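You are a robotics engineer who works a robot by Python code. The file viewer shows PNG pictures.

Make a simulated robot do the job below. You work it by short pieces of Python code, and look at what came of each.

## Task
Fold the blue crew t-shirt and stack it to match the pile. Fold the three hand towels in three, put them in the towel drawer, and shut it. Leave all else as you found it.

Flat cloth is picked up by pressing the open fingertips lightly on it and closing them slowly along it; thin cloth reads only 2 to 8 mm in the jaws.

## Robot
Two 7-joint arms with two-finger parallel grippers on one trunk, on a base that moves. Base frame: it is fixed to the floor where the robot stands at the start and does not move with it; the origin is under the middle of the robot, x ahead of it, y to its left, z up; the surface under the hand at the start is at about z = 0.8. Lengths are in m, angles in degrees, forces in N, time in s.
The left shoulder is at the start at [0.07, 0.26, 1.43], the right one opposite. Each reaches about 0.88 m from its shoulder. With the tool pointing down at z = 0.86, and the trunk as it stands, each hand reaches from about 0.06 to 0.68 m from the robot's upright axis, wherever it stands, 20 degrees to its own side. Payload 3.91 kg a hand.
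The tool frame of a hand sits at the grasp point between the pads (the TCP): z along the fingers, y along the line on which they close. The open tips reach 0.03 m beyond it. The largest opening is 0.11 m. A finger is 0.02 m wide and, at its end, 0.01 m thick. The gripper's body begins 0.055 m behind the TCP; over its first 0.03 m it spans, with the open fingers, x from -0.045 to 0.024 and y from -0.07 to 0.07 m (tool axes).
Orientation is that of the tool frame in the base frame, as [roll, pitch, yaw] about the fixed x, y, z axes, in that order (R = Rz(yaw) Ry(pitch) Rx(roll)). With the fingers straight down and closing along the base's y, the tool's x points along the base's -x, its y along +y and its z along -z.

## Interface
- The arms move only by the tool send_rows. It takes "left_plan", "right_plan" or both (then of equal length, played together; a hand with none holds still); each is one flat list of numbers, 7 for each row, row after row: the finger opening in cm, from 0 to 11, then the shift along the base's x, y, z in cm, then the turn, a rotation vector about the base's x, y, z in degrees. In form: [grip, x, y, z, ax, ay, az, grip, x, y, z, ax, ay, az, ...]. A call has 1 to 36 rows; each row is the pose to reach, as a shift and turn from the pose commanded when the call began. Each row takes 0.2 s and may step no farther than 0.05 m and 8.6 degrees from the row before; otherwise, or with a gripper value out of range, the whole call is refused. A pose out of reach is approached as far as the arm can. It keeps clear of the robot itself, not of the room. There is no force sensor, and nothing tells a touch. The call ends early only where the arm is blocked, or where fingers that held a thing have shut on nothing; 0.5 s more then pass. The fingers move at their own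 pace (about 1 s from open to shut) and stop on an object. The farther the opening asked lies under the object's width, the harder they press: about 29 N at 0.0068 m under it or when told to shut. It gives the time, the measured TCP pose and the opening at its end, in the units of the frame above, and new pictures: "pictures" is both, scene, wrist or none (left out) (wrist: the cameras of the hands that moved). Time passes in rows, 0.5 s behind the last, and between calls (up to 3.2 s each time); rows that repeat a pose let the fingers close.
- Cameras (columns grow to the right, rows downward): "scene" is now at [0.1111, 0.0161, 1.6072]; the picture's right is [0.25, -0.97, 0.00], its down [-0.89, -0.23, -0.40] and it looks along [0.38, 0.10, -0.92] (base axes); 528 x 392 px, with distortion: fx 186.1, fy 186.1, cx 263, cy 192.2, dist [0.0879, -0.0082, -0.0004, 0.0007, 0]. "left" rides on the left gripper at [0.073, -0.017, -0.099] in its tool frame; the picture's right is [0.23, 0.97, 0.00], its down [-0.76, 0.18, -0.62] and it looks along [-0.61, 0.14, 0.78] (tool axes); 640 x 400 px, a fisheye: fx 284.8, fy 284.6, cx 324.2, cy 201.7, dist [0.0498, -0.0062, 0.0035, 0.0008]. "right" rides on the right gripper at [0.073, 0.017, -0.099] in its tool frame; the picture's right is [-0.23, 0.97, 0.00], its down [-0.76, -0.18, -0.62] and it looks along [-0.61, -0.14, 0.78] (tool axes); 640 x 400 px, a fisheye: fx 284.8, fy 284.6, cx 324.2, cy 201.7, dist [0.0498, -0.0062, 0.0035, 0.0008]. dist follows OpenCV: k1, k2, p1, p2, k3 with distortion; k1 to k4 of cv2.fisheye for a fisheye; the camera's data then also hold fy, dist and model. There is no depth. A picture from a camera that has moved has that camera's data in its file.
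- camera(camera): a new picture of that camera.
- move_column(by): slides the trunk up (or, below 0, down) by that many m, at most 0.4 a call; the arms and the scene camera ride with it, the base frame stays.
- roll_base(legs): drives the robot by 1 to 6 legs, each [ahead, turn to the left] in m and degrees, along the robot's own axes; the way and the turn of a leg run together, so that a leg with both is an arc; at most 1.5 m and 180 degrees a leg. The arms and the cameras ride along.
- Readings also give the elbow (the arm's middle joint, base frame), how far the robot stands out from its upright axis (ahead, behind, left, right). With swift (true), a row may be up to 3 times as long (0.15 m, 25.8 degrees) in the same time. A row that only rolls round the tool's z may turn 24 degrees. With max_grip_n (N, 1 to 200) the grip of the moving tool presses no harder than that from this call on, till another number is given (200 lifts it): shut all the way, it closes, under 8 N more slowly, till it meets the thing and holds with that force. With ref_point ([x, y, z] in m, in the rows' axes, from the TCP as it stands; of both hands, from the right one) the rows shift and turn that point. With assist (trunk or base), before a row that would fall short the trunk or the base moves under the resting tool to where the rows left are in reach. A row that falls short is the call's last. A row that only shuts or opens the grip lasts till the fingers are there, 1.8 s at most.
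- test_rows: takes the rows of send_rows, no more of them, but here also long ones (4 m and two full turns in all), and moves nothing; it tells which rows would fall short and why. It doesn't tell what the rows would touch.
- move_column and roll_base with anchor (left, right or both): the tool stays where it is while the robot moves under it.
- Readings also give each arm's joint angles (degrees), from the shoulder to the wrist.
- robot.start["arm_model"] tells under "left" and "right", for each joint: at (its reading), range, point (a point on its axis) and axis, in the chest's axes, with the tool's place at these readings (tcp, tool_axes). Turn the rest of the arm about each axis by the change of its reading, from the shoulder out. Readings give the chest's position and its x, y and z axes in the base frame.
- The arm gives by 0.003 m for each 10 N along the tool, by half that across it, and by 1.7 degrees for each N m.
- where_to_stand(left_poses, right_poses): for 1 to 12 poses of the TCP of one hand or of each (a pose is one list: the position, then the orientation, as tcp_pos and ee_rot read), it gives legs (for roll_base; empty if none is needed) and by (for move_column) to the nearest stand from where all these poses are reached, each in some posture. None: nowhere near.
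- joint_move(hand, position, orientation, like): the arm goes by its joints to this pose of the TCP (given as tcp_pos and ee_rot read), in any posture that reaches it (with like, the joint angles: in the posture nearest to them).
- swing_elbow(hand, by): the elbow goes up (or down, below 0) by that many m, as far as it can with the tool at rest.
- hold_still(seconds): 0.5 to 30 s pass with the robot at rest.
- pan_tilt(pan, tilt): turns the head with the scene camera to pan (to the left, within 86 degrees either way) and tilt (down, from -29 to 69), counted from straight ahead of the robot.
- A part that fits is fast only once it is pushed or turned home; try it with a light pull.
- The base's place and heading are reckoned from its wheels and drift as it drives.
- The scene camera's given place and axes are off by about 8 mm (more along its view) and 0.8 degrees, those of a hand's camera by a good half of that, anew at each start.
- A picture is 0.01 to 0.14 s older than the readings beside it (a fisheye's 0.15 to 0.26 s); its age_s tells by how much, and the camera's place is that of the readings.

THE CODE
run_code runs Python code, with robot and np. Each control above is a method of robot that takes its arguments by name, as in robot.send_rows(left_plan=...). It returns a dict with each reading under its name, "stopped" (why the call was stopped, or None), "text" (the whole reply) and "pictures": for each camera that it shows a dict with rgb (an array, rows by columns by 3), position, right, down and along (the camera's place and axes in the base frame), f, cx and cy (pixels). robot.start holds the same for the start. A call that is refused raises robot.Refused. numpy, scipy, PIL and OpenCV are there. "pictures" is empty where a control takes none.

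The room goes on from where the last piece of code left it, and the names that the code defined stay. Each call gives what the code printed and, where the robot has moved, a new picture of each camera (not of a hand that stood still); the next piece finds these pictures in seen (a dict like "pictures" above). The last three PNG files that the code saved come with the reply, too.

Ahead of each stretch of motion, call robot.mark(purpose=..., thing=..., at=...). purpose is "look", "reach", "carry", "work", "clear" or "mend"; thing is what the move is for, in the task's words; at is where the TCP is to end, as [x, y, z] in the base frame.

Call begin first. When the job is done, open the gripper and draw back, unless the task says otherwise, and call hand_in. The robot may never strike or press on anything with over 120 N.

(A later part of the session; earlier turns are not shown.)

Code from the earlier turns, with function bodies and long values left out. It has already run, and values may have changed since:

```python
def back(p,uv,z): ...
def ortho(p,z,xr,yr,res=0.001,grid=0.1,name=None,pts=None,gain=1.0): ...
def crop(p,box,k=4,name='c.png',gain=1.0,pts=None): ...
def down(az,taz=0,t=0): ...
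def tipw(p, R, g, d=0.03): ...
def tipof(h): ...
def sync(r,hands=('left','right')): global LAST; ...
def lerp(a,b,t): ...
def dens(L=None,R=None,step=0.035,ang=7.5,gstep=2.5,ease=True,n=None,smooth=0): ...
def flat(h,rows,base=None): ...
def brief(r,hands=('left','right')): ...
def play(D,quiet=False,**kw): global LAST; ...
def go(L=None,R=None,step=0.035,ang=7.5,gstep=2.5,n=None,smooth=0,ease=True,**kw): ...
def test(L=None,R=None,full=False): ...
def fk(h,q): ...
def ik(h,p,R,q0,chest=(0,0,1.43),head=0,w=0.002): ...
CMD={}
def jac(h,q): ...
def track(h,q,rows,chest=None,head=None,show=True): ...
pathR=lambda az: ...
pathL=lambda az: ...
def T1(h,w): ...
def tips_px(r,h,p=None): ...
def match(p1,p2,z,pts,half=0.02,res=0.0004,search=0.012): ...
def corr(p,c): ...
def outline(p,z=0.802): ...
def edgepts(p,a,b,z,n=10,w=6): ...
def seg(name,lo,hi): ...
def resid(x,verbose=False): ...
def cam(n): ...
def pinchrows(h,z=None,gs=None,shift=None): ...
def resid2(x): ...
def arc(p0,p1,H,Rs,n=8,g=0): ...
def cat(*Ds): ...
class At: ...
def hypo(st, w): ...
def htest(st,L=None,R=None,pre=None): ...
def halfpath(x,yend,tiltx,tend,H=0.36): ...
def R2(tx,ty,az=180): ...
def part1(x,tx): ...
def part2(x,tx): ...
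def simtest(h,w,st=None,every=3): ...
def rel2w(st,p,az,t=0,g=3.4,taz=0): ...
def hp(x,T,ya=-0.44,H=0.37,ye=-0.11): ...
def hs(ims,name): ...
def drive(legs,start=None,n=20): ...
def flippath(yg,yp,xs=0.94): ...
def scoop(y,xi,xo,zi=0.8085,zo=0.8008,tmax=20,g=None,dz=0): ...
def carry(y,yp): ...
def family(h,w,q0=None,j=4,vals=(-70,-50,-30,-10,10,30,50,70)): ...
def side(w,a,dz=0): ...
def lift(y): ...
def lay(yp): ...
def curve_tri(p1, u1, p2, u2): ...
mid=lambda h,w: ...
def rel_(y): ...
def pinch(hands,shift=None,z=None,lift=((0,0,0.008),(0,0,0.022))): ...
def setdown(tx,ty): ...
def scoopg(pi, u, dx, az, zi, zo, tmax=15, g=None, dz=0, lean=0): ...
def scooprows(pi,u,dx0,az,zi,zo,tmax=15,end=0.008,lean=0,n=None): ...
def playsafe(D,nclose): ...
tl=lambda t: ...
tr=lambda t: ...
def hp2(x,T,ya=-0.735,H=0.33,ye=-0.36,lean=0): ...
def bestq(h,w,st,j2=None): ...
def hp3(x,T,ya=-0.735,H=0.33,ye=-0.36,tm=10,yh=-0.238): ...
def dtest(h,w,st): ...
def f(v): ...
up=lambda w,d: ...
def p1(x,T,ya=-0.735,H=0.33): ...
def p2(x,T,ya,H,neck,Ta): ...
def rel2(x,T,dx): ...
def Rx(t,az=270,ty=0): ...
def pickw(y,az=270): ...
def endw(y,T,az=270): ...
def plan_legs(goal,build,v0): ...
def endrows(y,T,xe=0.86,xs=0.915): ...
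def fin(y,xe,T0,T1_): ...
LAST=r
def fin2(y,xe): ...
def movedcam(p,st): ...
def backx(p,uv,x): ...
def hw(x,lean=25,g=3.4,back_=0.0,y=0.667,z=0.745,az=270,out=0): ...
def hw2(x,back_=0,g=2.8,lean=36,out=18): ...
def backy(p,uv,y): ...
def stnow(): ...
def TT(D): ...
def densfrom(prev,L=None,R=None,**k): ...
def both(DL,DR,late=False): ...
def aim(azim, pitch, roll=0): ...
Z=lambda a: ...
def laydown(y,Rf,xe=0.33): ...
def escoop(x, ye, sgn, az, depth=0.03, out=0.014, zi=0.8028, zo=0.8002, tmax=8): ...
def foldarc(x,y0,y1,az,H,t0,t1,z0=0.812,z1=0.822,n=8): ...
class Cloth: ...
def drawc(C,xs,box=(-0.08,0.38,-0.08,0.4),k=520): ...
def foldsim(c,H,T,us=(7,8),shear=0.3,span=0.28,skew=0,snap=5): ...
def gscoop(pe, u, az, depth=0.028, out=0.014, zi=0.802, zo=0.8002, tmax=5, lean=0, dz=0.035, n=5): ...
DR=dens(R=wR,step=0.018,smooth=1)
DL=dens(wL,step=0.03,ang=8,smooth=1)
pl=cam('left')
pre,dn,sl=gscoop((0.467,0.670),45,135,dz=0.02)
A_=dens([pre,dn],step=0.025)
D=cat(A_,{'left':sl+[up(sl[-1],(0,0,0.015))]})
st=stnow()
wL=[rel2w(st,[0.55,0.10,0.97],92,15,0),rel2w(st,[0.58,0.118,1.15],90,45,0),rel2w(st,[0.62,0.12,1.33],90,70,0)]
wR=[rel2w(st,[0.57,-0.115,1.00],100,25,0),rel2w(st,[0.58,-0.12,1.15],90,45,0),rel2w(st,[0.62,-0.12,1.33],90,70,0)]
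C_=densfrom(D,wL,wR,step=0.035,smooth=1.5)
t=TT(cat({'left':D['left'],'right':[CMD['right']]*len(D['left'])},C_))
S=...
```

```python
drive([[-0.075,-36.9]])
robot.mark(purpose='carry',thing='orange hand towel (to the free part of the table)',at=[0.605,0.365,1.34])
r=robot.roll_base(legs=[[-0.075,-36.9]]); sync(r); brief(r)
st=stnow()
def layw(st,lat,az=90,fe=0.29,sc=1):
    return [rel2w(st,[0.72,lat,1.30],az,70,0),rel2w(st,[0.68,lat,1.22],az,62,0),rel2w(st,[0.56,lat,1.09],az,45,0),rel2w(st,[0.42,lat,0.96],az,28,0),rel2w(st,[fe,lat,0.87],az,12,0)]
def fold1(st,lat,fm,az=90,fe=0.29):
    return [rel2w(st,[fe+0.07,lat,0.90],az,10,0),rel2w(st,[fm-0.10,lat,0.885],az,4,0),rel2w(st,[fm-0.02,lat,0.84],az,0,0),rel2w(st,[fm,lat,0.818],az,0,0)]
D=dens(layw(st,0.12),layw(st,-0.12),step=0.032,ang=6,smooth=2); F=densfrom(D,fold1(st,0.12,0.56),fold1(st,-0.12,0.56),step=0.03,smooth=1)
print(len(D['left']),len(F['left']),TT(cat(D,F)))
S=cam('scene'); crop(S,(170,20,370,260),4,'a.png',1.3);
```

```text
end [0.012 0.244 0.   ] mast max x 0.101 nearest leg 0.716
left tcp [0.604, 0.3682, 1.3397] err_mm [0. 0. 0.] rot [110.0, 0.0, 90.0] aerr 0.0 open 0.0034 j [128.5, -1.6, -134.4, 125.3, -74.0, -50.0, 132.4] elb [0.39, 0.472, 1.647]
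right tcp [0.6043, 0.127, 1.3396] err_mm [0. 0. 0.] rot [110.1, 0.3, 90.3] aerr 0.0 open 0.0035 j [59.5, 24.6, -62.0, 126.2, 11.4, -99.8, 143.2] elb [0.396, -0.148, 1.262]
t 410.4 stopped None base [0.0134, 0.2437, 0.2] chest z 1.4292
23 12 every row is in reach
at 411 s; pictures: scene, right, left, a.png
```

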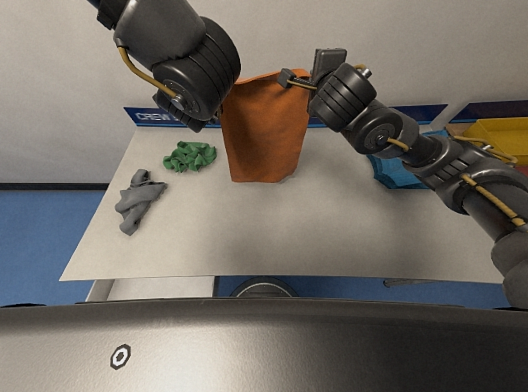

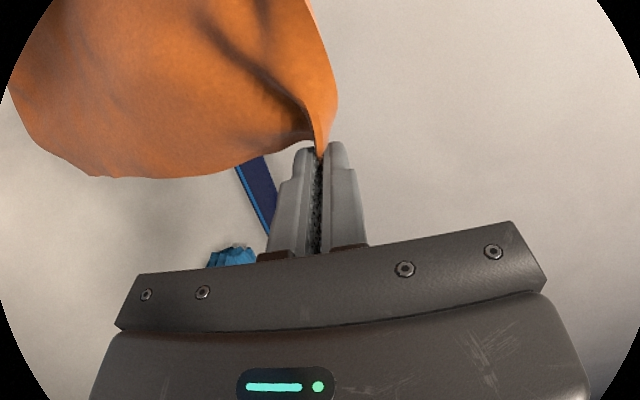

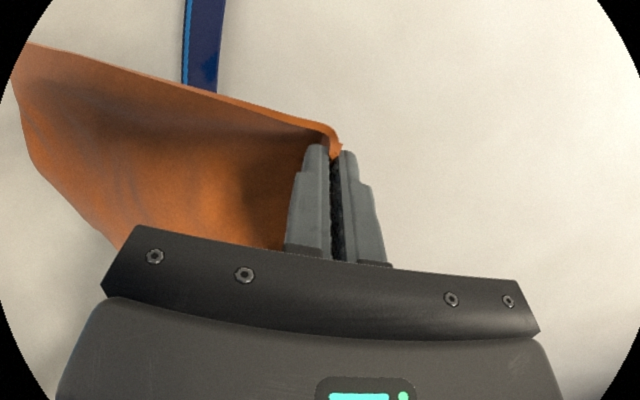

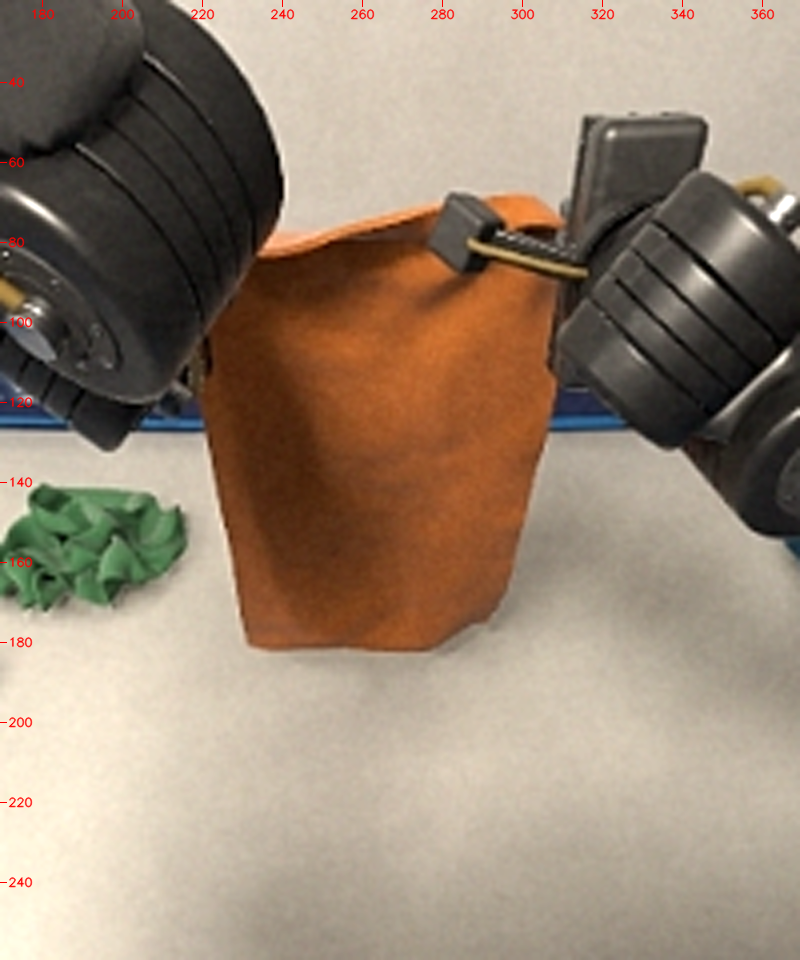

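```python
def layw(st,lat,az=90,fe=0.29):
    return [rel2w(st,[f,lat,z],az,t,0) for f,z,t in ((0.79,1.315,76),(0.76,1.27,72),(0.61,1.195,58),(0.49,1.095,45),(0.39,0.99,33),(0.325,0.905,22),(fe,0.862,14))]
D=dens(layw(st,0.12),layw(st,-0.12),step=0.032,ang=6,smooth=1.5); F=densfrom(D,fold1(st,0.12,0.56),fold1(st,-0.12,0.56),step=0.03,smooth=1)
t=TT(cat(D,F)); print(len(D['left']),len(F['left']),t)
if 'every row' in t:
    robot.mark(purpose='work',thing='orange hand towel (lay it flat)',at=[float(v) for v in D['left'][-1][0]])
    play(D); S=cam('scene'); ortho(S,0.803,(0.22,0.9),(-0.05,0.55),0.0007,grid=0.05,name='a.png',gain=1.2)
```

```text
27 12 every row is in reach
left tcp [0.295, 0.3641, 0.8915] err_mm [-0.7 -0.6  0.4] rot [165.8, 0.2, 90.4] aerr 0.3 open 0.0034 j [64.4, 2.7, -133.8, 114.9, -66.3, -54.5, 116.7] elb [0.414, 0.501, 1.246]
right tcp [0.296, 0.125, 0.8919] err_mm [-0.6  0.3  0.8] rot [165.8, 0.0, 90.1] aerr 0.2 open 0.0037 j [3.9, 25.8, -67.5, 117.2, 17.0, -89.5, 142.8] elb [0.118, -0.154, 1.078]
t 420.3 stopped None base [0.0135, 0.2437, 0.2] chest z 1.4292
at 420 s; pictures: scene, right, left, a.png
```

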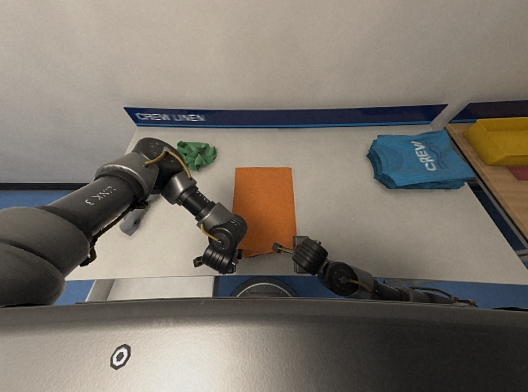

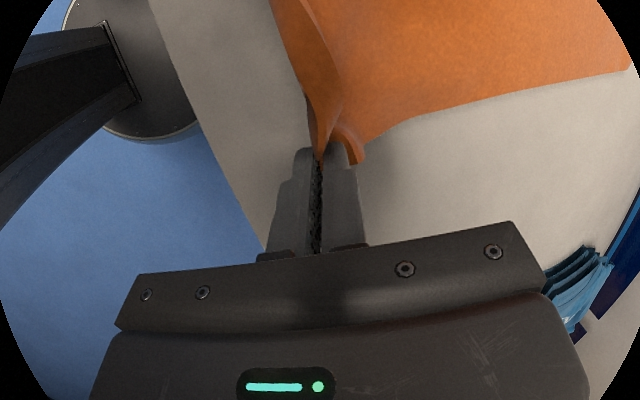

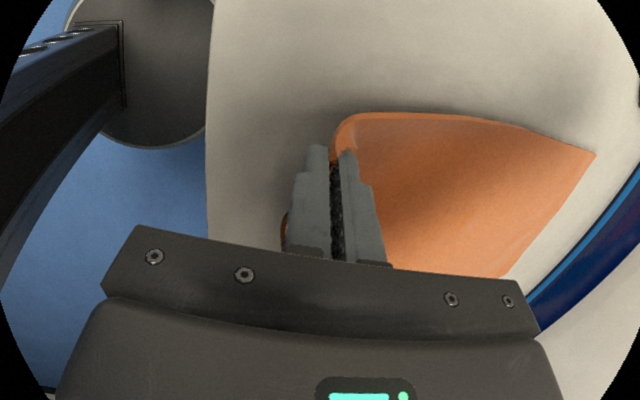

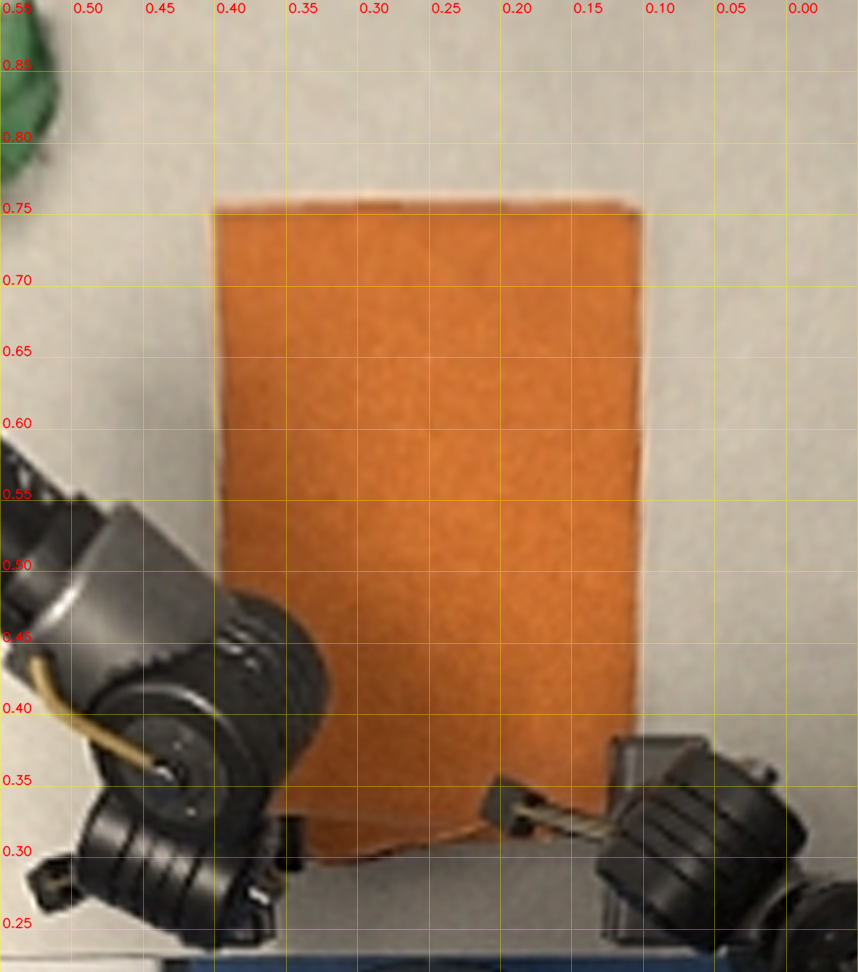

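```python
def fold1w(y,x0,xm,az=90):
    return [tipw([x0+0.06,y,0.885],Rx(10,az),0),tipw([xm-0.10,y,0.875],Rx(3,az),0),tipw([xm-0.025,y,0.838],Rx(-3,az),0),tipw([xm,y,0.815],Rx(-5,az),0)]
def rel1w(y,xm,az=90): return [tipw([xm+0.002,y,0.812],Rx(-5,az),2.0),tipw([xm+0.03,y,0.814],Rx(-2,az),2.6),tipw([xm+0.035,y,0.85],Rx(0,az),4.2)]
F=dens(fold1w(0.371,0.30,0.555),fold1w(0.129,0.30,0.555),step=0.028,smooth=1)
G=densfrom(F,rel1w(0.371,0.555),rel1w(0.129,0.555),step=0.02,gstep=1.0)
t=TT(cat(F,G)); print(t,len(F['left']),len(G['left']))
if 'every row' in t:
    robot.mark(purpose='work',thing='orange hand towel (fold the first third)',at=[float(v) for v in F['left'][-1][0]])
    play(cat(F,G)); S=cam('scene'); pl=cam('left'); pr=cam('right')
    hs([ortho(S,0.806,(0.35,0.85),(0.03,0.48),0.0008,grid=0.05,gain=1.2),ortho(pr,0.806,(0.35,0.85),(0.03,0.48),0.0008,grid=0.05,gain=1.2)],'a.png')
```

```text
every row is in reach 12 7
left tcp [0.589, 0.3705, 0.8802] err_mm [-1.  -0.5  0.2] rot [179.8, 0.1, 89.9] aerr 0.2 open 0.0419 j [69.8, 0.6, -122.2, 44.8, -52.6, 6.4, 52.1] elb [0.431, 0.483, 1.283]
right tcp [0.5891, 0.1281, 0.8805] err_mm [-0.9 -0.9  0.5] rot [-179.7, 0.0, 90.2] aerr 0.4 open 0.0421 j [29.9, -9.6, -14.2, 55.0, 14.3, -86.4, 92.8] elb [0.294, 0.055, 1.122]
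t 425.5 stopped None base [0.0135, 0.2437, 0.2] chest z 1.4296
at 426 s; pictures: scene, right, left, a.png
```

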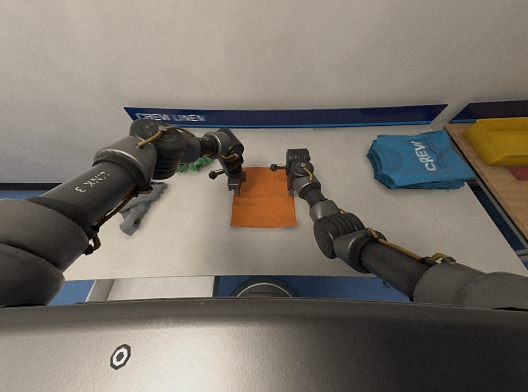

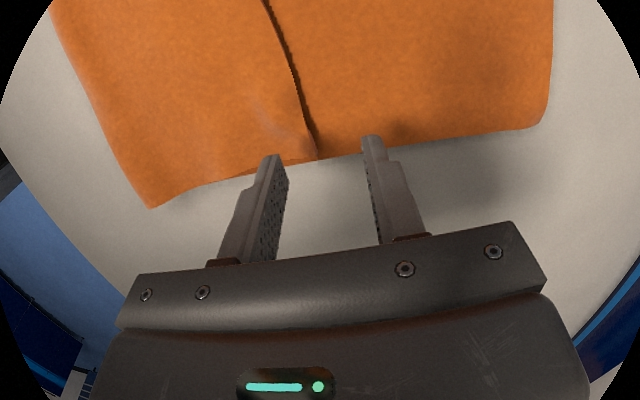

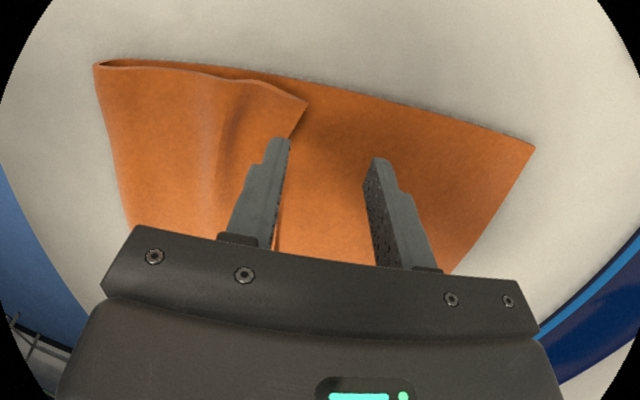

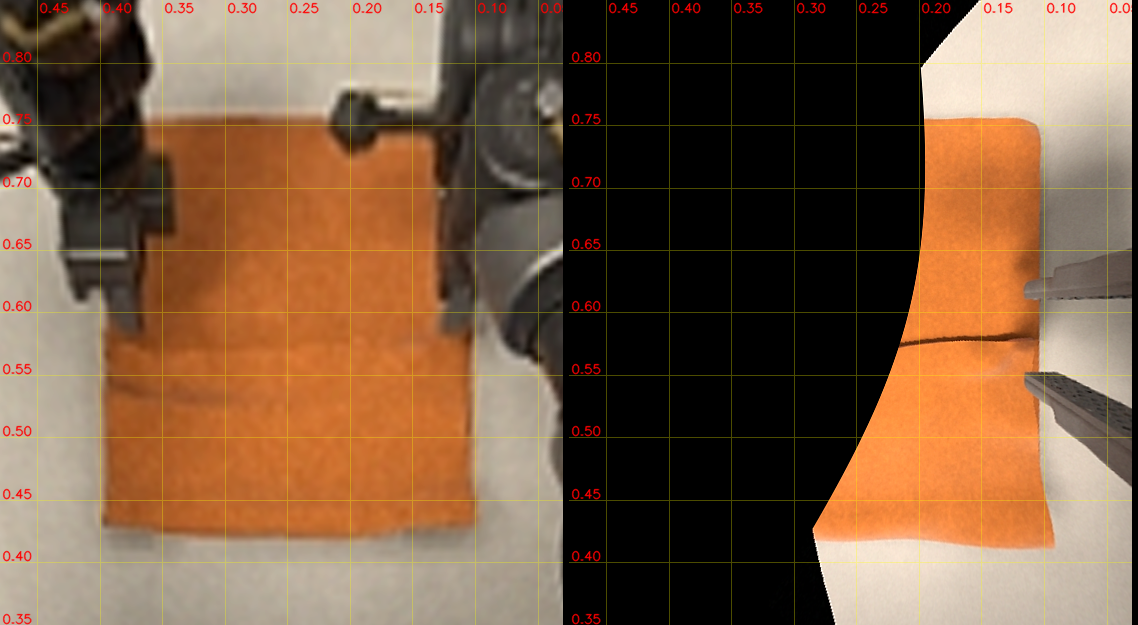

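```python
robot.mark(purpose='reach',thing='far edge of the orange hand towel',at=[0.75,0.375,0.83])
drive([[0.165,0]]); r=robot.roll_base(legs=[[0.165,0]]); sync(r); brief(r)
pl=cam('left'); pr=cam('right')
hs([ortho(pl,0.803,(0.55,0.83),(0.25,0.47),0.0005,grid=0.05,gain=1.2),ortho(pr,0.803,(0.55,0.83),(0.03,0.25),0.0005,grid=0.05,gain=1.2)],'a.png')
```

```text
end [0.178 0.244 0.2  ] mast max x 0.129 nearest leg 0.712
left tcp [0.7542, 0.3697, 0.8816] err_mm [0. 0. 0.] rot [179.7, 0.1, 89.7] aerr 0.0 open 0.0419 j [69.9, 0.6, -122.2, 44.9, -52.7, 6.4, 52.1] elb [0.597, 0.483, 1.284]
right tcp [0.7535, 0.1274, 0.8808] err_mm [0. 0. 0.] rot [180.0, 0.0, 90.0] aerr 0.0 open 0.0421 j [29.8, -9.6, -14.3, 55.1, 14.3, -86.1, 92.8] elb [0.458, 0.055, 1.122]
t 427.7 stopped None base [0.1755, 0.2443, 0.1] chest z 1.4296
at 428 s; pictures: scene, right, left, a.png
```

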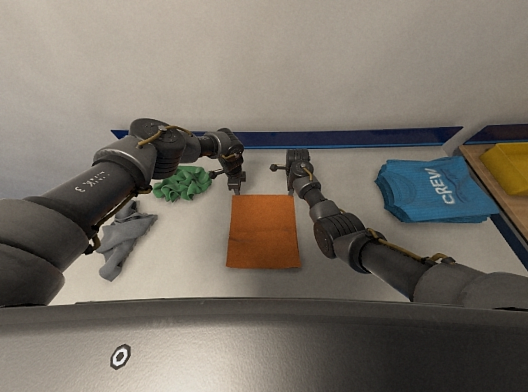

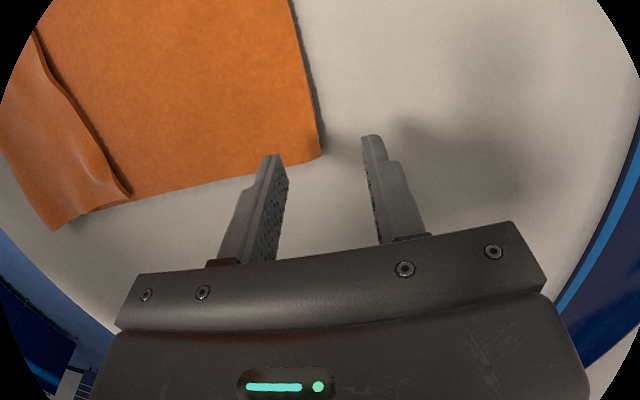

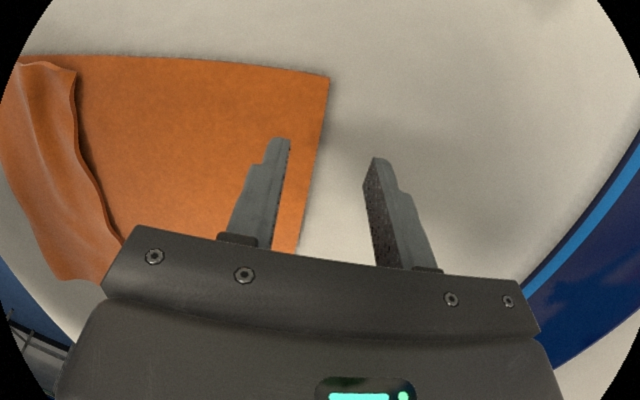

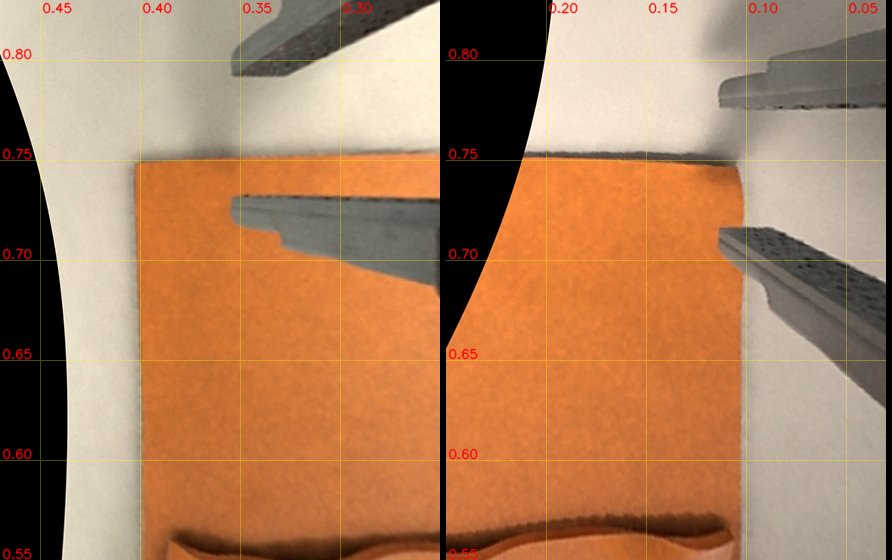

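```python
S=cam('scene'); print('hinge',back(S,(263,269),0.808),back(S,(227,267),0.808),back(S,(300,268),0.808))
gl=gscoop((0.7505,0.376),0,90,dz=0.015); gr=gscoop((0.7495,0.128),0,90,dz=0.015)
A_=dens(list(gl[:2]),list(gr[:2]),step=0.02); B_={'left':gl[2]+[up(gl[2][-1],(-0.002,0,0.015))],'right':gr[2]+[up(gr[2][-1],(-0.002,0,0.015))]}
D=cat(A_,B_)
def fold2w(y,x0,xm,az=90): return [tipw([x0-0.035,y,0.865],Rx(-4,az),0),tipw([x0-0.11,y,0.89],Rx(0,az),0),tipw([xm+0.09,y,0.88],Rx(6,az),0),tipw([xm+0.025,y,0.845],Rx(10,az),0),tipw([xm,y,0.823],Rx(12,az),0)]
def rel2w_(y,xm,az=90): return [tipw([xm-0.002,y,0.821],Rx(12,az),2.0),tipw([xm-0.03,y,0.823],Rx(12,az),2.6),tipw([xm-0.032,y,0.86],Rx(12,az),3.5)]
xm=0.44
F=densfrom(D,fold2w(0.375,0.727,xm),fold2w(0.128,0.727,xm),step=0.028,smooth=1); G=densfrom(F,rel2w_(0.375,xm),rel2w_(0.128,xm),step=0.02,gstep=1.0)
t=TT(cat(D,F,G)); print(t)
if 'every row' in t:
    playsafe(D,len(D['left'])-1)
    if min(LAST['left_opening'],LAST['right_opening'])>0.002:
        robot.mark(purpose='work',thing='orange hand towel (fold the last third)',at=[float(v) for v in F['left'][-1][0]])
        play(F); S=cam('scene'); pl=cam('left'); pr=cam('right')
        hs([ortho(S,0.81,(0.35,0.7),(0.03,0.48),0.0008,grid=0.05,gain=1.2),ortho(pr,0.81,(0.35,0.7),(0.03,0.48),0.0008,grid=0.05,gain=1.2)],'a.png')
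```

```text
hinge [0.4152 0.2494 0.808 ] [0.4231 0.3913 0.808 ] [0.4197 0.1042 0.808 ]
every row is in reach
left tcp [0.7265, 0.3759, 0.845] err_mm [ 0.9 -0.1 -0.7] rot [-174.8, 0.2, 90.1] aerr 0.3 open 0.0043 j [64.6, -1.9, -122.6, 35.9, -54.1, 11.7, 47.6] elb [0.581, 0.467, 1.253]
right tcp [0.725, 0.128, 0.8447] err_mm [ 0.4  0.  -1. ] rot [-175.2, -0.1, 89.9] aerr 0.2 open 0.003 j [28.5, -10.4, -12.7, 50.2, 14.7, -84.6, 91.7] elb [0.451, 0.06, 1.118]
t 431.2 stopped None base [0.1754, 0.2443, 0.1] chest z 1.4295
left tcp [0.4344, 0.3747, 0.8517] err_mm [ 0.6 -0.3 -0.6] rot [168.4, 0.1, 90.2] aerr 0.5 open 0.0042 j [53.0, 12.2, -124.5, 109.5, -63.0, -59.3, 97.9] elb [0.536, 0.561, 1.189]
right tcp [0.4347, 0.1281, 0.8513] err_mm [ 0.9  0.1 -1. ] rot [168.1, -0.1, 89.9] aerr 0.2 open 0.003 j [0.0, 24.2, -68.6, 111.0, 24.2, -83.7, 136.5] elb [0.258, -0.143, 1.072]
t 434.5 stopped None base [0.1755, 0.2443, 0.1] chest z 1.4291
at 435 s; pictures: scene, right, left, a.png
```

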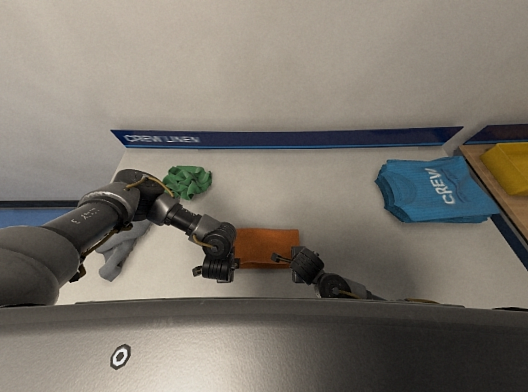

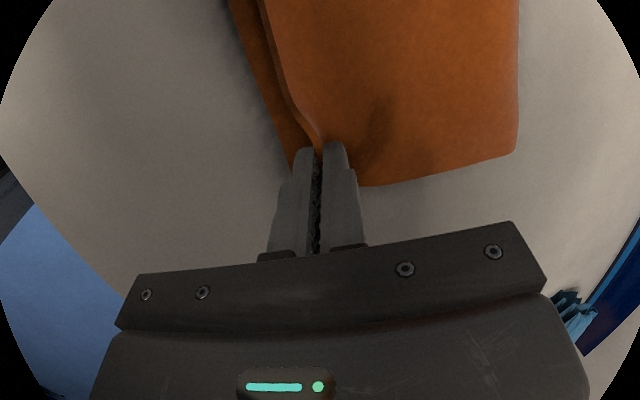

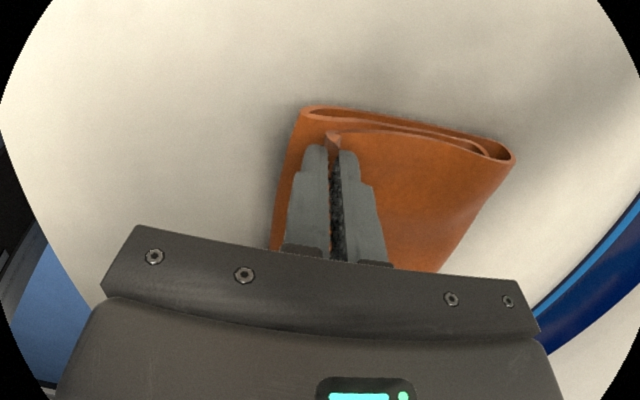

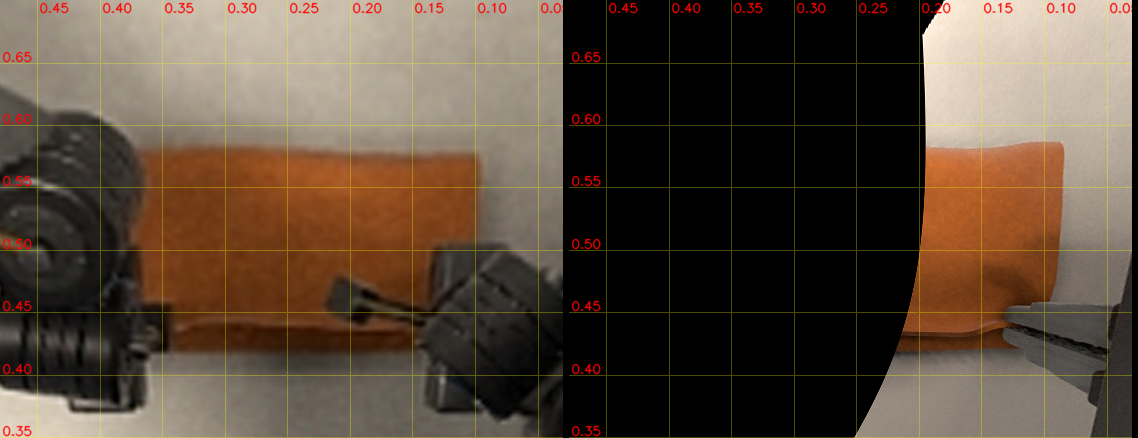

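```python
G=dens(rel2w_(0.375,xm),rel2w_(0.128,xm),step=0.02,gstep=1.0)
pre,dn,sl=gscoop((0.499,0.40),90,0,depth=0.045,zi=0.8085,tmax=14,dz=0.05,n=6)
st=stnow()
H_=both(densfrom(G,L=[pre],step=0.03,ang=11),densfrom(G,R=[rel2w(st,[0.36,-0.22,0.90],110,14,3.5)],step=0.02))
D=cat(G,H_)
carry_=[tipw([0.53,0.40,0.92],down(-15,75,10),0),rel2w(st,[0.52,0.24,1.15],-50,42,0,40)]
t=TT(cat(D,{'left':[dn,sl[-1]]+carry_,'right':[D['right'][-1]]*4})); print(t)
robot.mark(purpose='reach',thing='left end of the folded orange hand towel',at=[float(v) for v in dn[0]])
play(D)
S=cam('scene'); pl=cam('left')
hs([ortho(S,0.81,(0.35,0.7),(0.03,0.48),0.0008,grid=0.05,gain=1.2),ortho(pl,0.806,(0.38,0.62),(0.25,0.48),0.0005,grid=0.05,gain=1.2)],'a.png')
```

```text
every row is in reach
Traceback (most recent call last):
  File "code184", line 9, in <module>
    play(D)
    ~~~~^^^
Refused: row 9 steps farther than a row can; nothing moved
at 435 s; pictures: scene
```

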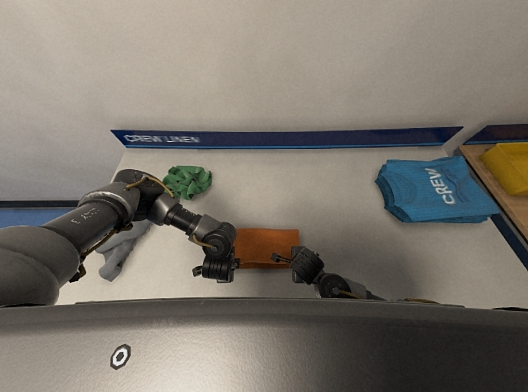

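```python
H_=both(densfrom(G,L=[pre],step=0.03,ang=8.3),densfrom(G,R=[rel2w(st,[0.36,-0.22,0.90],110,14,3.5)],step=0.02))
D=cat(G,H_)
play(D)
S=cam('scene'); pl=cam('left')
hs([ortho(S,0.81,(0.35,0.7),(0.03,0.48),0.0008,grid=0.05,gain=1.2),ortho(pl,0.806,(0.38,0.62),(0.25,0.48),0.0005,grid=0.05,gain=1.2)],'a.png')
```

```text
left tcp [0.4995, 0.3889, 0.8835] err_mm [ 0.5  0.2 -0.6] rot [171.9, 0.2, 0.0] aerr 0.2 open 0.0582 j [65.3, 22.9, -123.7, 109.0, -44.7, -33.2, -13.7] elb [0.566, 0.629, 1.263]
right tcp [0.5293, 0.0249, 0.9282] err_mm [ 0.7 -0.  -0.9] rot [167.1, 4.8, 109.6] aerr 0.3 open 0.0357 j [-7.1, 18.6, -34.5, 120.5, 39.1, -93.9, 69.3] elb [0.228, -0.119, 1.064]
t 438.8 stopped None base [0.1755, 0.2443, 0.1] chest z 1.4287
at 439 s; pictures: scene, right, left, a.png
```

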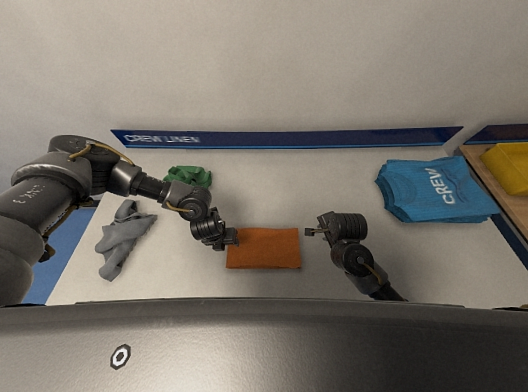

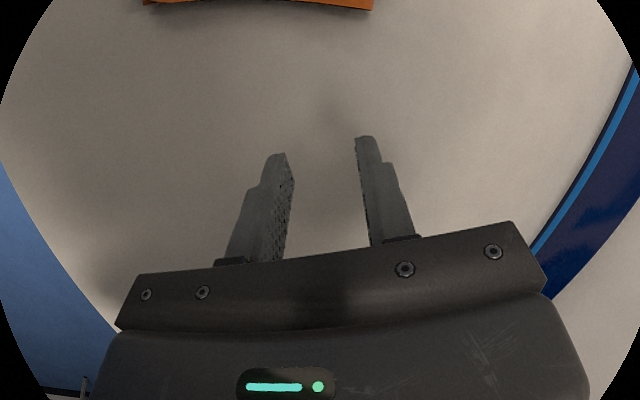

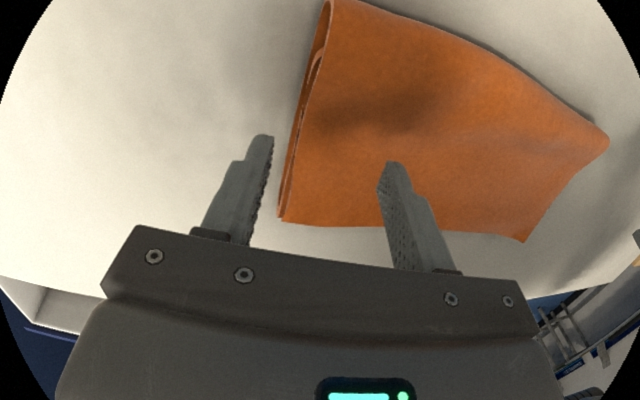

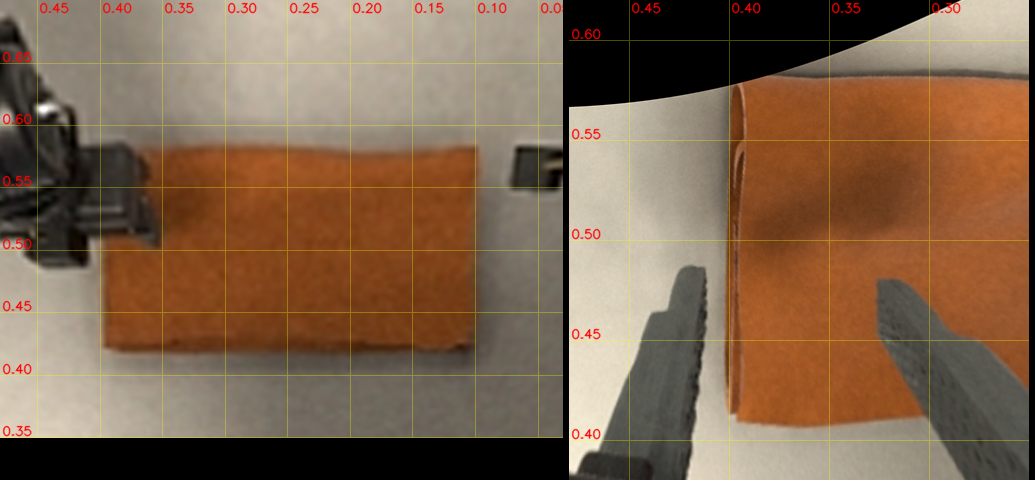

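```python
def drawlay(x,zf,ys=0.85,ye=0.565,az=0):
    return [tipw([x,ys-0.02,zf+0.43],R2(0,40,az),0),tipw([x,ys,zf+0.285],R2(0,34,az),0),tipw([x,ys-0.10,zf+0.20],R2(0,26,az),0),tipw([x,ys-0.20,zf+0.10],R2(0,20,az),0),tipw([x,ye,zf+0.022],R2(0,15,az),0),tipw([x,ye-0.04,zf+0.025],R2(0,12,az),3),tipw([x,ye-0.02,0.85],R2(0,12,az),3)]
for ST in [(0.06,0.19,50,0),(0.03,0.19,50,0),(0.03,0.21,40,0),(0.0,0.2,45,0)]:
    w=[dn,sl[-1]]+carry_+hypo(ST,drawlay(0.09,0.667))
    print(ST,TT(dens(w,step=0.05,ang=8,ease=False))[:160])
w=[dn,sl[-1]]+carry_+hypo((0.06,0.19,50,0),drawlay(0.09,0.667)); rows=dens(w,step=0.05,ang=8,ease=False)['left']; track('left',LAST['left_joint angles'],rows[::3]);
```

```text
(0.06, 0.19, 50, 0) every row is in reach
(0.03, 0.19, 50, 0) every row is in reach
(0.03, 0.21, 40, 0) every row is in reach
(0.0, 0.2, 45, 0) every row is in reach
left [0.499 0.389 0.834] q [  60.   21. -125.  100.  -38.  -32.  -21.] elb [0.55  0.621 1.232] err 0.000 0.0
left [0.504 0.37  0.85 ] q [  62.   20. -124.  102.  -39.  -31.  -22.] elb [0.558 0.614 1.24 ] err 0.000 0.0
left [0.53  0.396 0.951] q [  77.    8. -125.  112.  -71.  -26.    1.] elb [0.611 0.534 1.326] err 0.000 0.0
left [0.606 0.435 1.064] q [  93.    4. -126.  120.  -84.  -20.   -4.] elb [0.626 0.511 1.432] err 0.000 0.0
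left [0.679 0.479 1.17 ] q [ 110.    4. -133.  125.  -84.  -22.  -19.] elb [0.61  0.509 1.538] err 0.000 0.0
left [0.67  0.619 1.12 ] q [ 106.   27. -142.  125.  -75.  -41.  -39.] elb [0.584 0.664 1.499] err 0.000 0.0
left [0.686 0.635 0.975] q [  88.   32. -142.  103.  -50.  -44.  -68.] elb [0.576 0.691 1.392] err 0.000 0.0
left [0.601 0.563 0.876] q [  73.   25. -140.  101.  -47.  -47.  -62.] elb [0.577 0.646 1.304] err 0.000 0.0
left [0.52  0.495 0.771] q [  57.   16. -140.   88.  -39.  -47.  -64.] elb [0.544 0.589 1.209] err 0.000 0.0
left [0.447 0.434 0.73 ] q [  49.   10. -139.   83.  -36.  -46.  -63.] elb [0.513 0.55  1.162] err 0.000 0.0
left [0.462 0.446 0.878] q [  62.   15. -131.  114.  -68.  -51.  -35.] elb [0.567 0.579 1.239] err 0.000 0.0
at 439 s; pictures: scene
```

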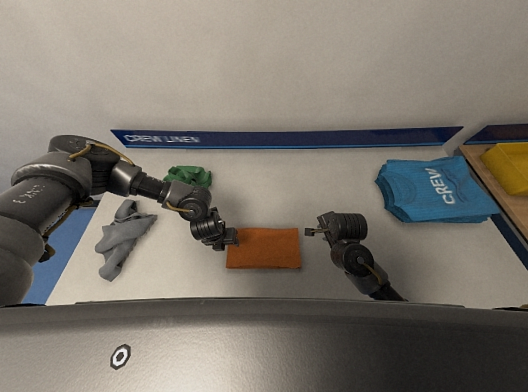

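```python
A_=dens([dn],step=0.02); D=cat(A_,{'left':sl+[up(sl[-1],(0,0,0.012)),up(sl[-1],(0.002,0.003,0.035))]})
playsafe(D,len(D['left'])-2)
pl=cam('left'); crop(pl,(200,20,480,260),3,'a.png',1.3);
```

```text
left tcp [0.5013, 0.3677, 0.8645] err_mm [ 0.3 -0.1 -0.8] rot [165.9, -0.1, 0.0] aerr 0.1 open 0.0115 j [61.8, 23.9, -123.4, 105.0, -34.9, -31.4, -22.8] elb [0.554, 0.635, 1.246]
t 442.4 stopped None base [0.1755, 0.2443, 0.1] chest z 1.4293
at 442 s; pictures: scene, left, a.png
```

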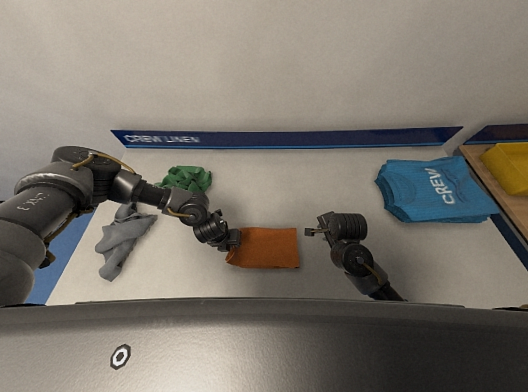

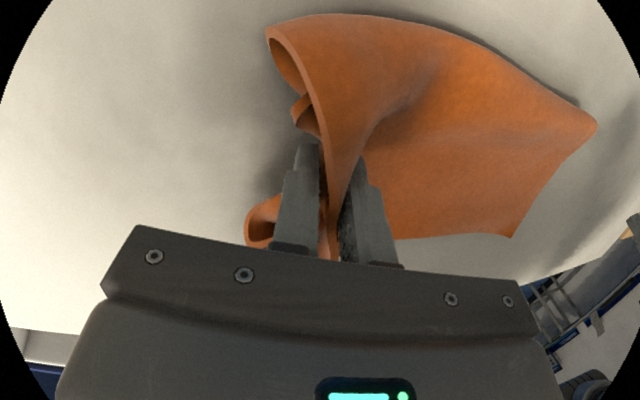

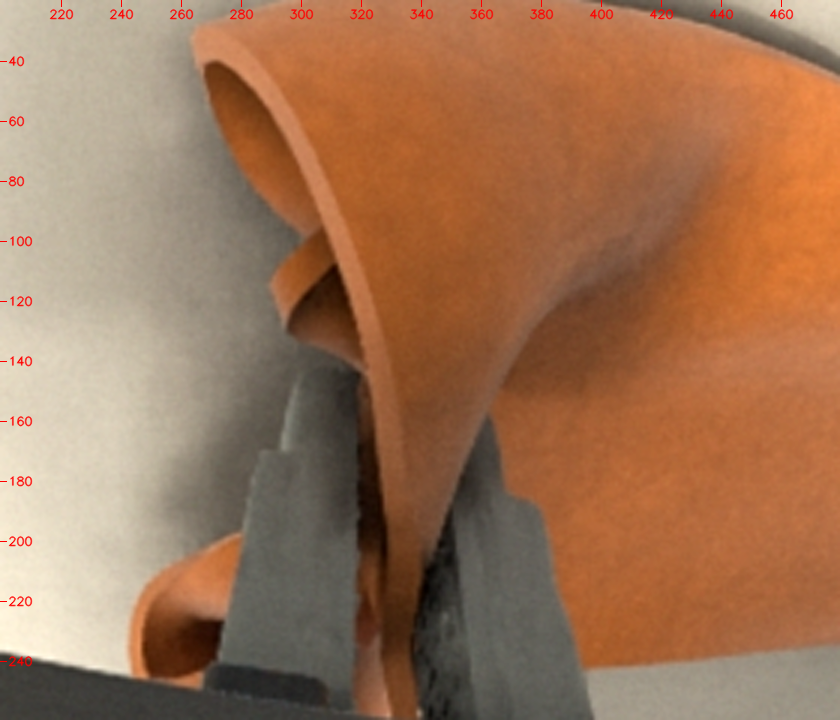

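```python
robot.mark(purpose='carry',thing='folded orange hand towel (to the towel drawer)',at=[0.09,0.57,0.72])
go(carry_,step=0.032,ang=6,smooth=1.5)
S=cam('scene'); a=crop(S,(130,100,300,270),4,None,1.4)
drive([[-0.1425,50]]); r=robot.roll_base(legs=[[-0.1425,50]]); sync(r); brief(r)
S=cam('scene'); hs([a,crop(S,(130,100,300,300),4,None,1.3)],'a.png'); ortho(S,0.76,(-0.15,0.35),(0.35,1.0),0.0008,grid=0.05,name='b.png',gain=1.2);
```

```text
left tcp [0.6804, 0.4718, 1.1718] err_mm [ 0.7 -0.5 -0.5] rot [-138.0, 0.2, -49.7] aerr 0.3 open 0.0099 j [114.3, -1.7, -139.9, 124.3, -74.9, -20.0, -18.5] elb [0.601, 0.474, 1.563]
t 445.9 stopped None base [0.1755, 0.2443, 0.1] chest z 1.4294
end [ 0.051  0.186 50.1  ] mast max x 0.123 nearest leg 0.714
left tcp [0.1859, 0.7245, 1.1719] err_mm [0. 0. 0.] rot [-137.7, 0.2, 2.0] aerr 0.0 open 0.0098 j [114.2, -1.9, -140.0, 124.4, -75.2, -20.2, -18.3] elb [0.137, 0.663, 1.563]
right tcp [0.4446, 0.3299, 0.9288] err_mm [0. 0. 0.] rot [167.0, 4.9, 161.5] aerr 0.0 open 0.0357 j [-7.0, 18.5, -34.5, 120.4, 39.1, -93.8, 69.3] elb [0.372, 0.004, 1.065]
t 449.1 stopped None base [0.0558, 0.19, 51.6] chest z 1.4295
at 449 s; pictures: scene, right, left, a.png, b.png
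```

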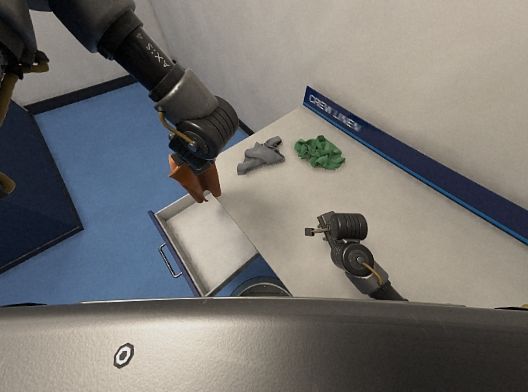

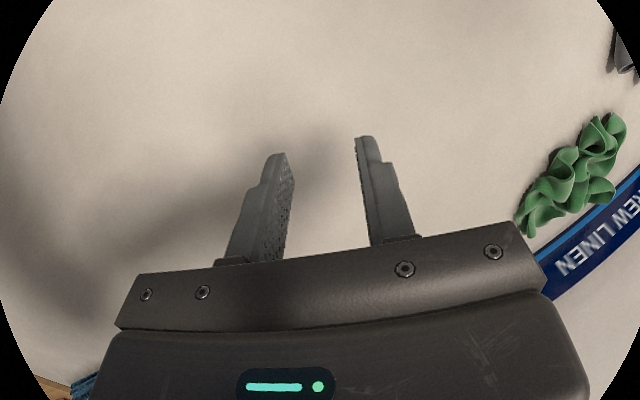

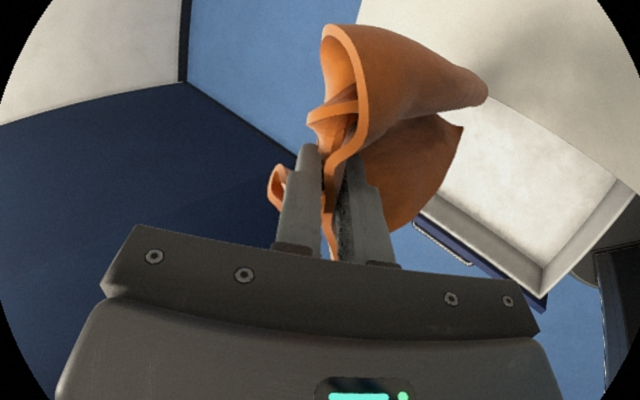

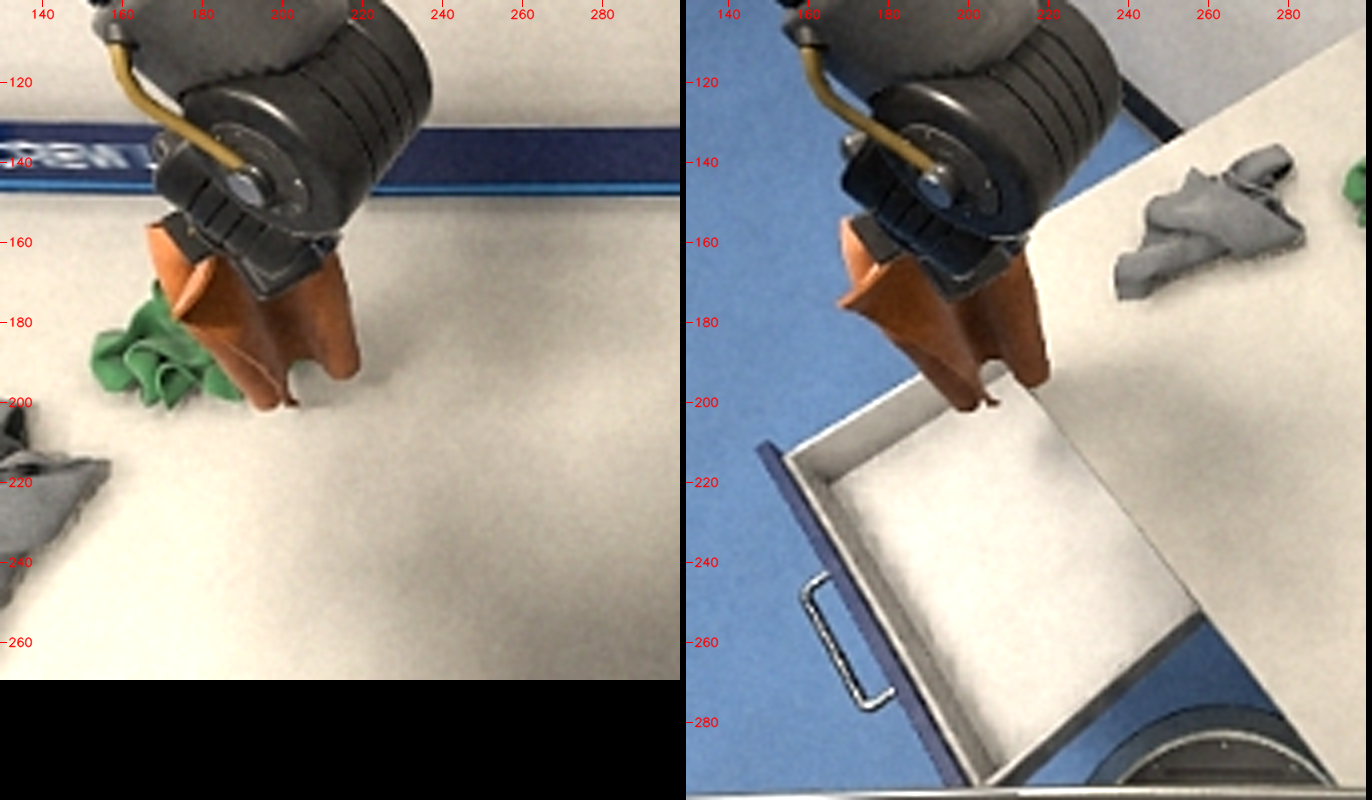

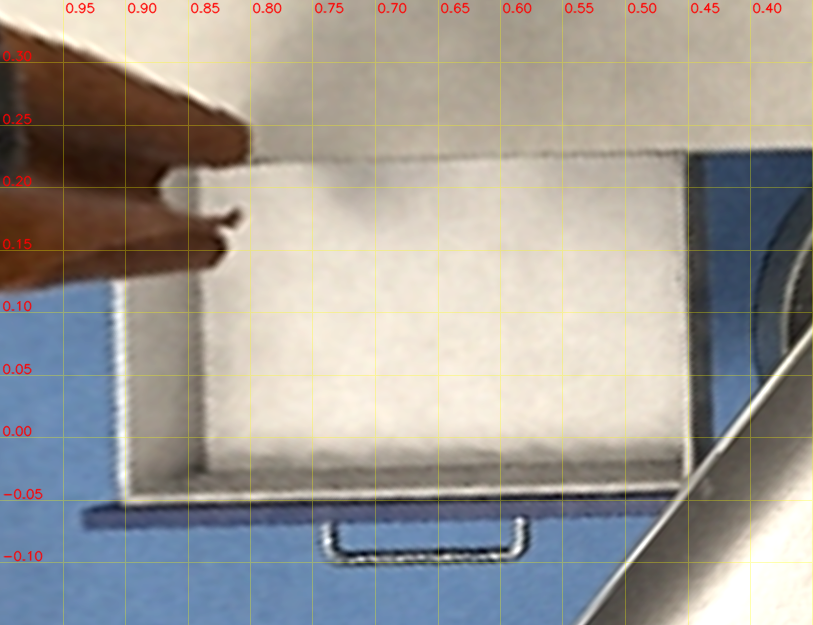

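```python
def drawlay2(x,zf,T,y0=0.575,ye=0.80,az=0):
    return [tipw([x+0.01,y0+0.03,zf+0.41],R2(0,T[0],az),0),tipw([x,y0,zf+0.28],R2(0,T[1],az),0),tipw([x,y0+0.06,zf+0.215],R2(0,T[2],az),0),tipw([x,y0+0.15,zf+0.11],R2(0,T[3],az),0),tipw([x,ye,zf+0.025],R2(0,T[4],az),0),tipw([x,ye+0.03,zf+0.028],R2(0,T[4]+3,az),2.6),tipw([x,ye,0.86],R2(0,T[4],az),3)]
for T in ((30,15,10,5,0),(30,15,10,10,10),(35,25,20,15,15),(25,5,0,5,12),(20,0,0,5,18)):
    print(T,TT(dens(drawlay2(0.088,0.667,T),step=0.04,ang=8,ease=False))[:230])
```

```text
(30, 15, 10, 5, 0) left hand would fall short: row 4, 5 (row 4: joint 3, 4 at its end (1 is at the shoulder); short by 0.007 m and 0.0 degrees; another posture of the arm reaches the last pose; with assist the robot looks for a place from which the 
(30, 15, 10, 10, 10) left hand would fall short: row 4, 5 (row 4: joint 3, 4 at its end (1 is at the shoulder); short by 0.007 m and 0.0 degrees; another posture of the arm reaches the last pose; with assist the robot looks for a place from which the 
(35, 25, 20, 15, 15) left hand would fall short: row 4, 5 (row 4: joint 2, 3, 4 at its end (1 is at the shoulder); short by 0.008 m and 0.0 degrees; another posture of the arm reaches the last pose; with assist the robot looks for a place from which t
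(25, 5, 0, 5, 12) every row is in reach
(20, 0, 0, 5, 18) every row is in reach
at 452 s; pictures: scene
```

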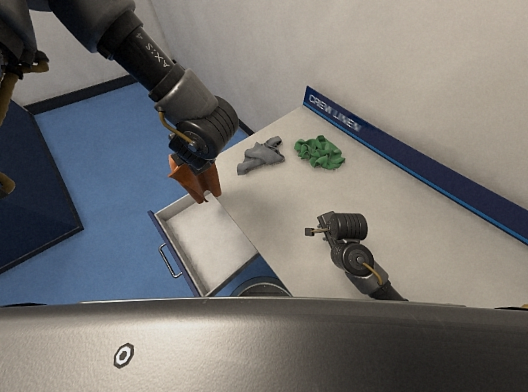

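```python
for T in ((20,-5,-8,-5,0),(20,-3,-3,0,3),(20,0,0,3,8)):
    w=drawlay2(0.088,0.667,T,y0=0.55,ye=0.795); t=TT(dens(w,step=0.035,ang=7,ease=False)); print(T,t[:150])
    if 'every row' in t: break
if 'every row' in t:
    wrel=w[5:]
    go(w[:5],step=0.028,ang=6,smooth=1.2)
    S=cam('scene'); pl=cam('left'); ortho(S,0.675,(-0.15,0.35),(0.35,1.0),0.0008,grid=0.05,name='b.png',gain=1.2)
```

```text
(20, -5, -8, -5, 0) left hand would fall short: row 5, 6 (row 5: joint 3, 4 at its end (1 is at the shoulder); short by 0.011 m and 1.0 degrees; another posture of the ar
(20, -3, -3, 0, 3) left hand would fall short: row 5, 6 (row 5: joint 3, 4 at its end (1 is at the shoulder); short by 0.011 m and 1.0 degrees; another posture of the ar
(20, 0, 0, 3, 8) left hand would fall short: row 5, 6 (row 5: joint 3, 4 at its end (1 is at the shoulder); short by 0.01 m and 1.0 degrees; another posture of the arm
at 453 s; pictures: scene
```

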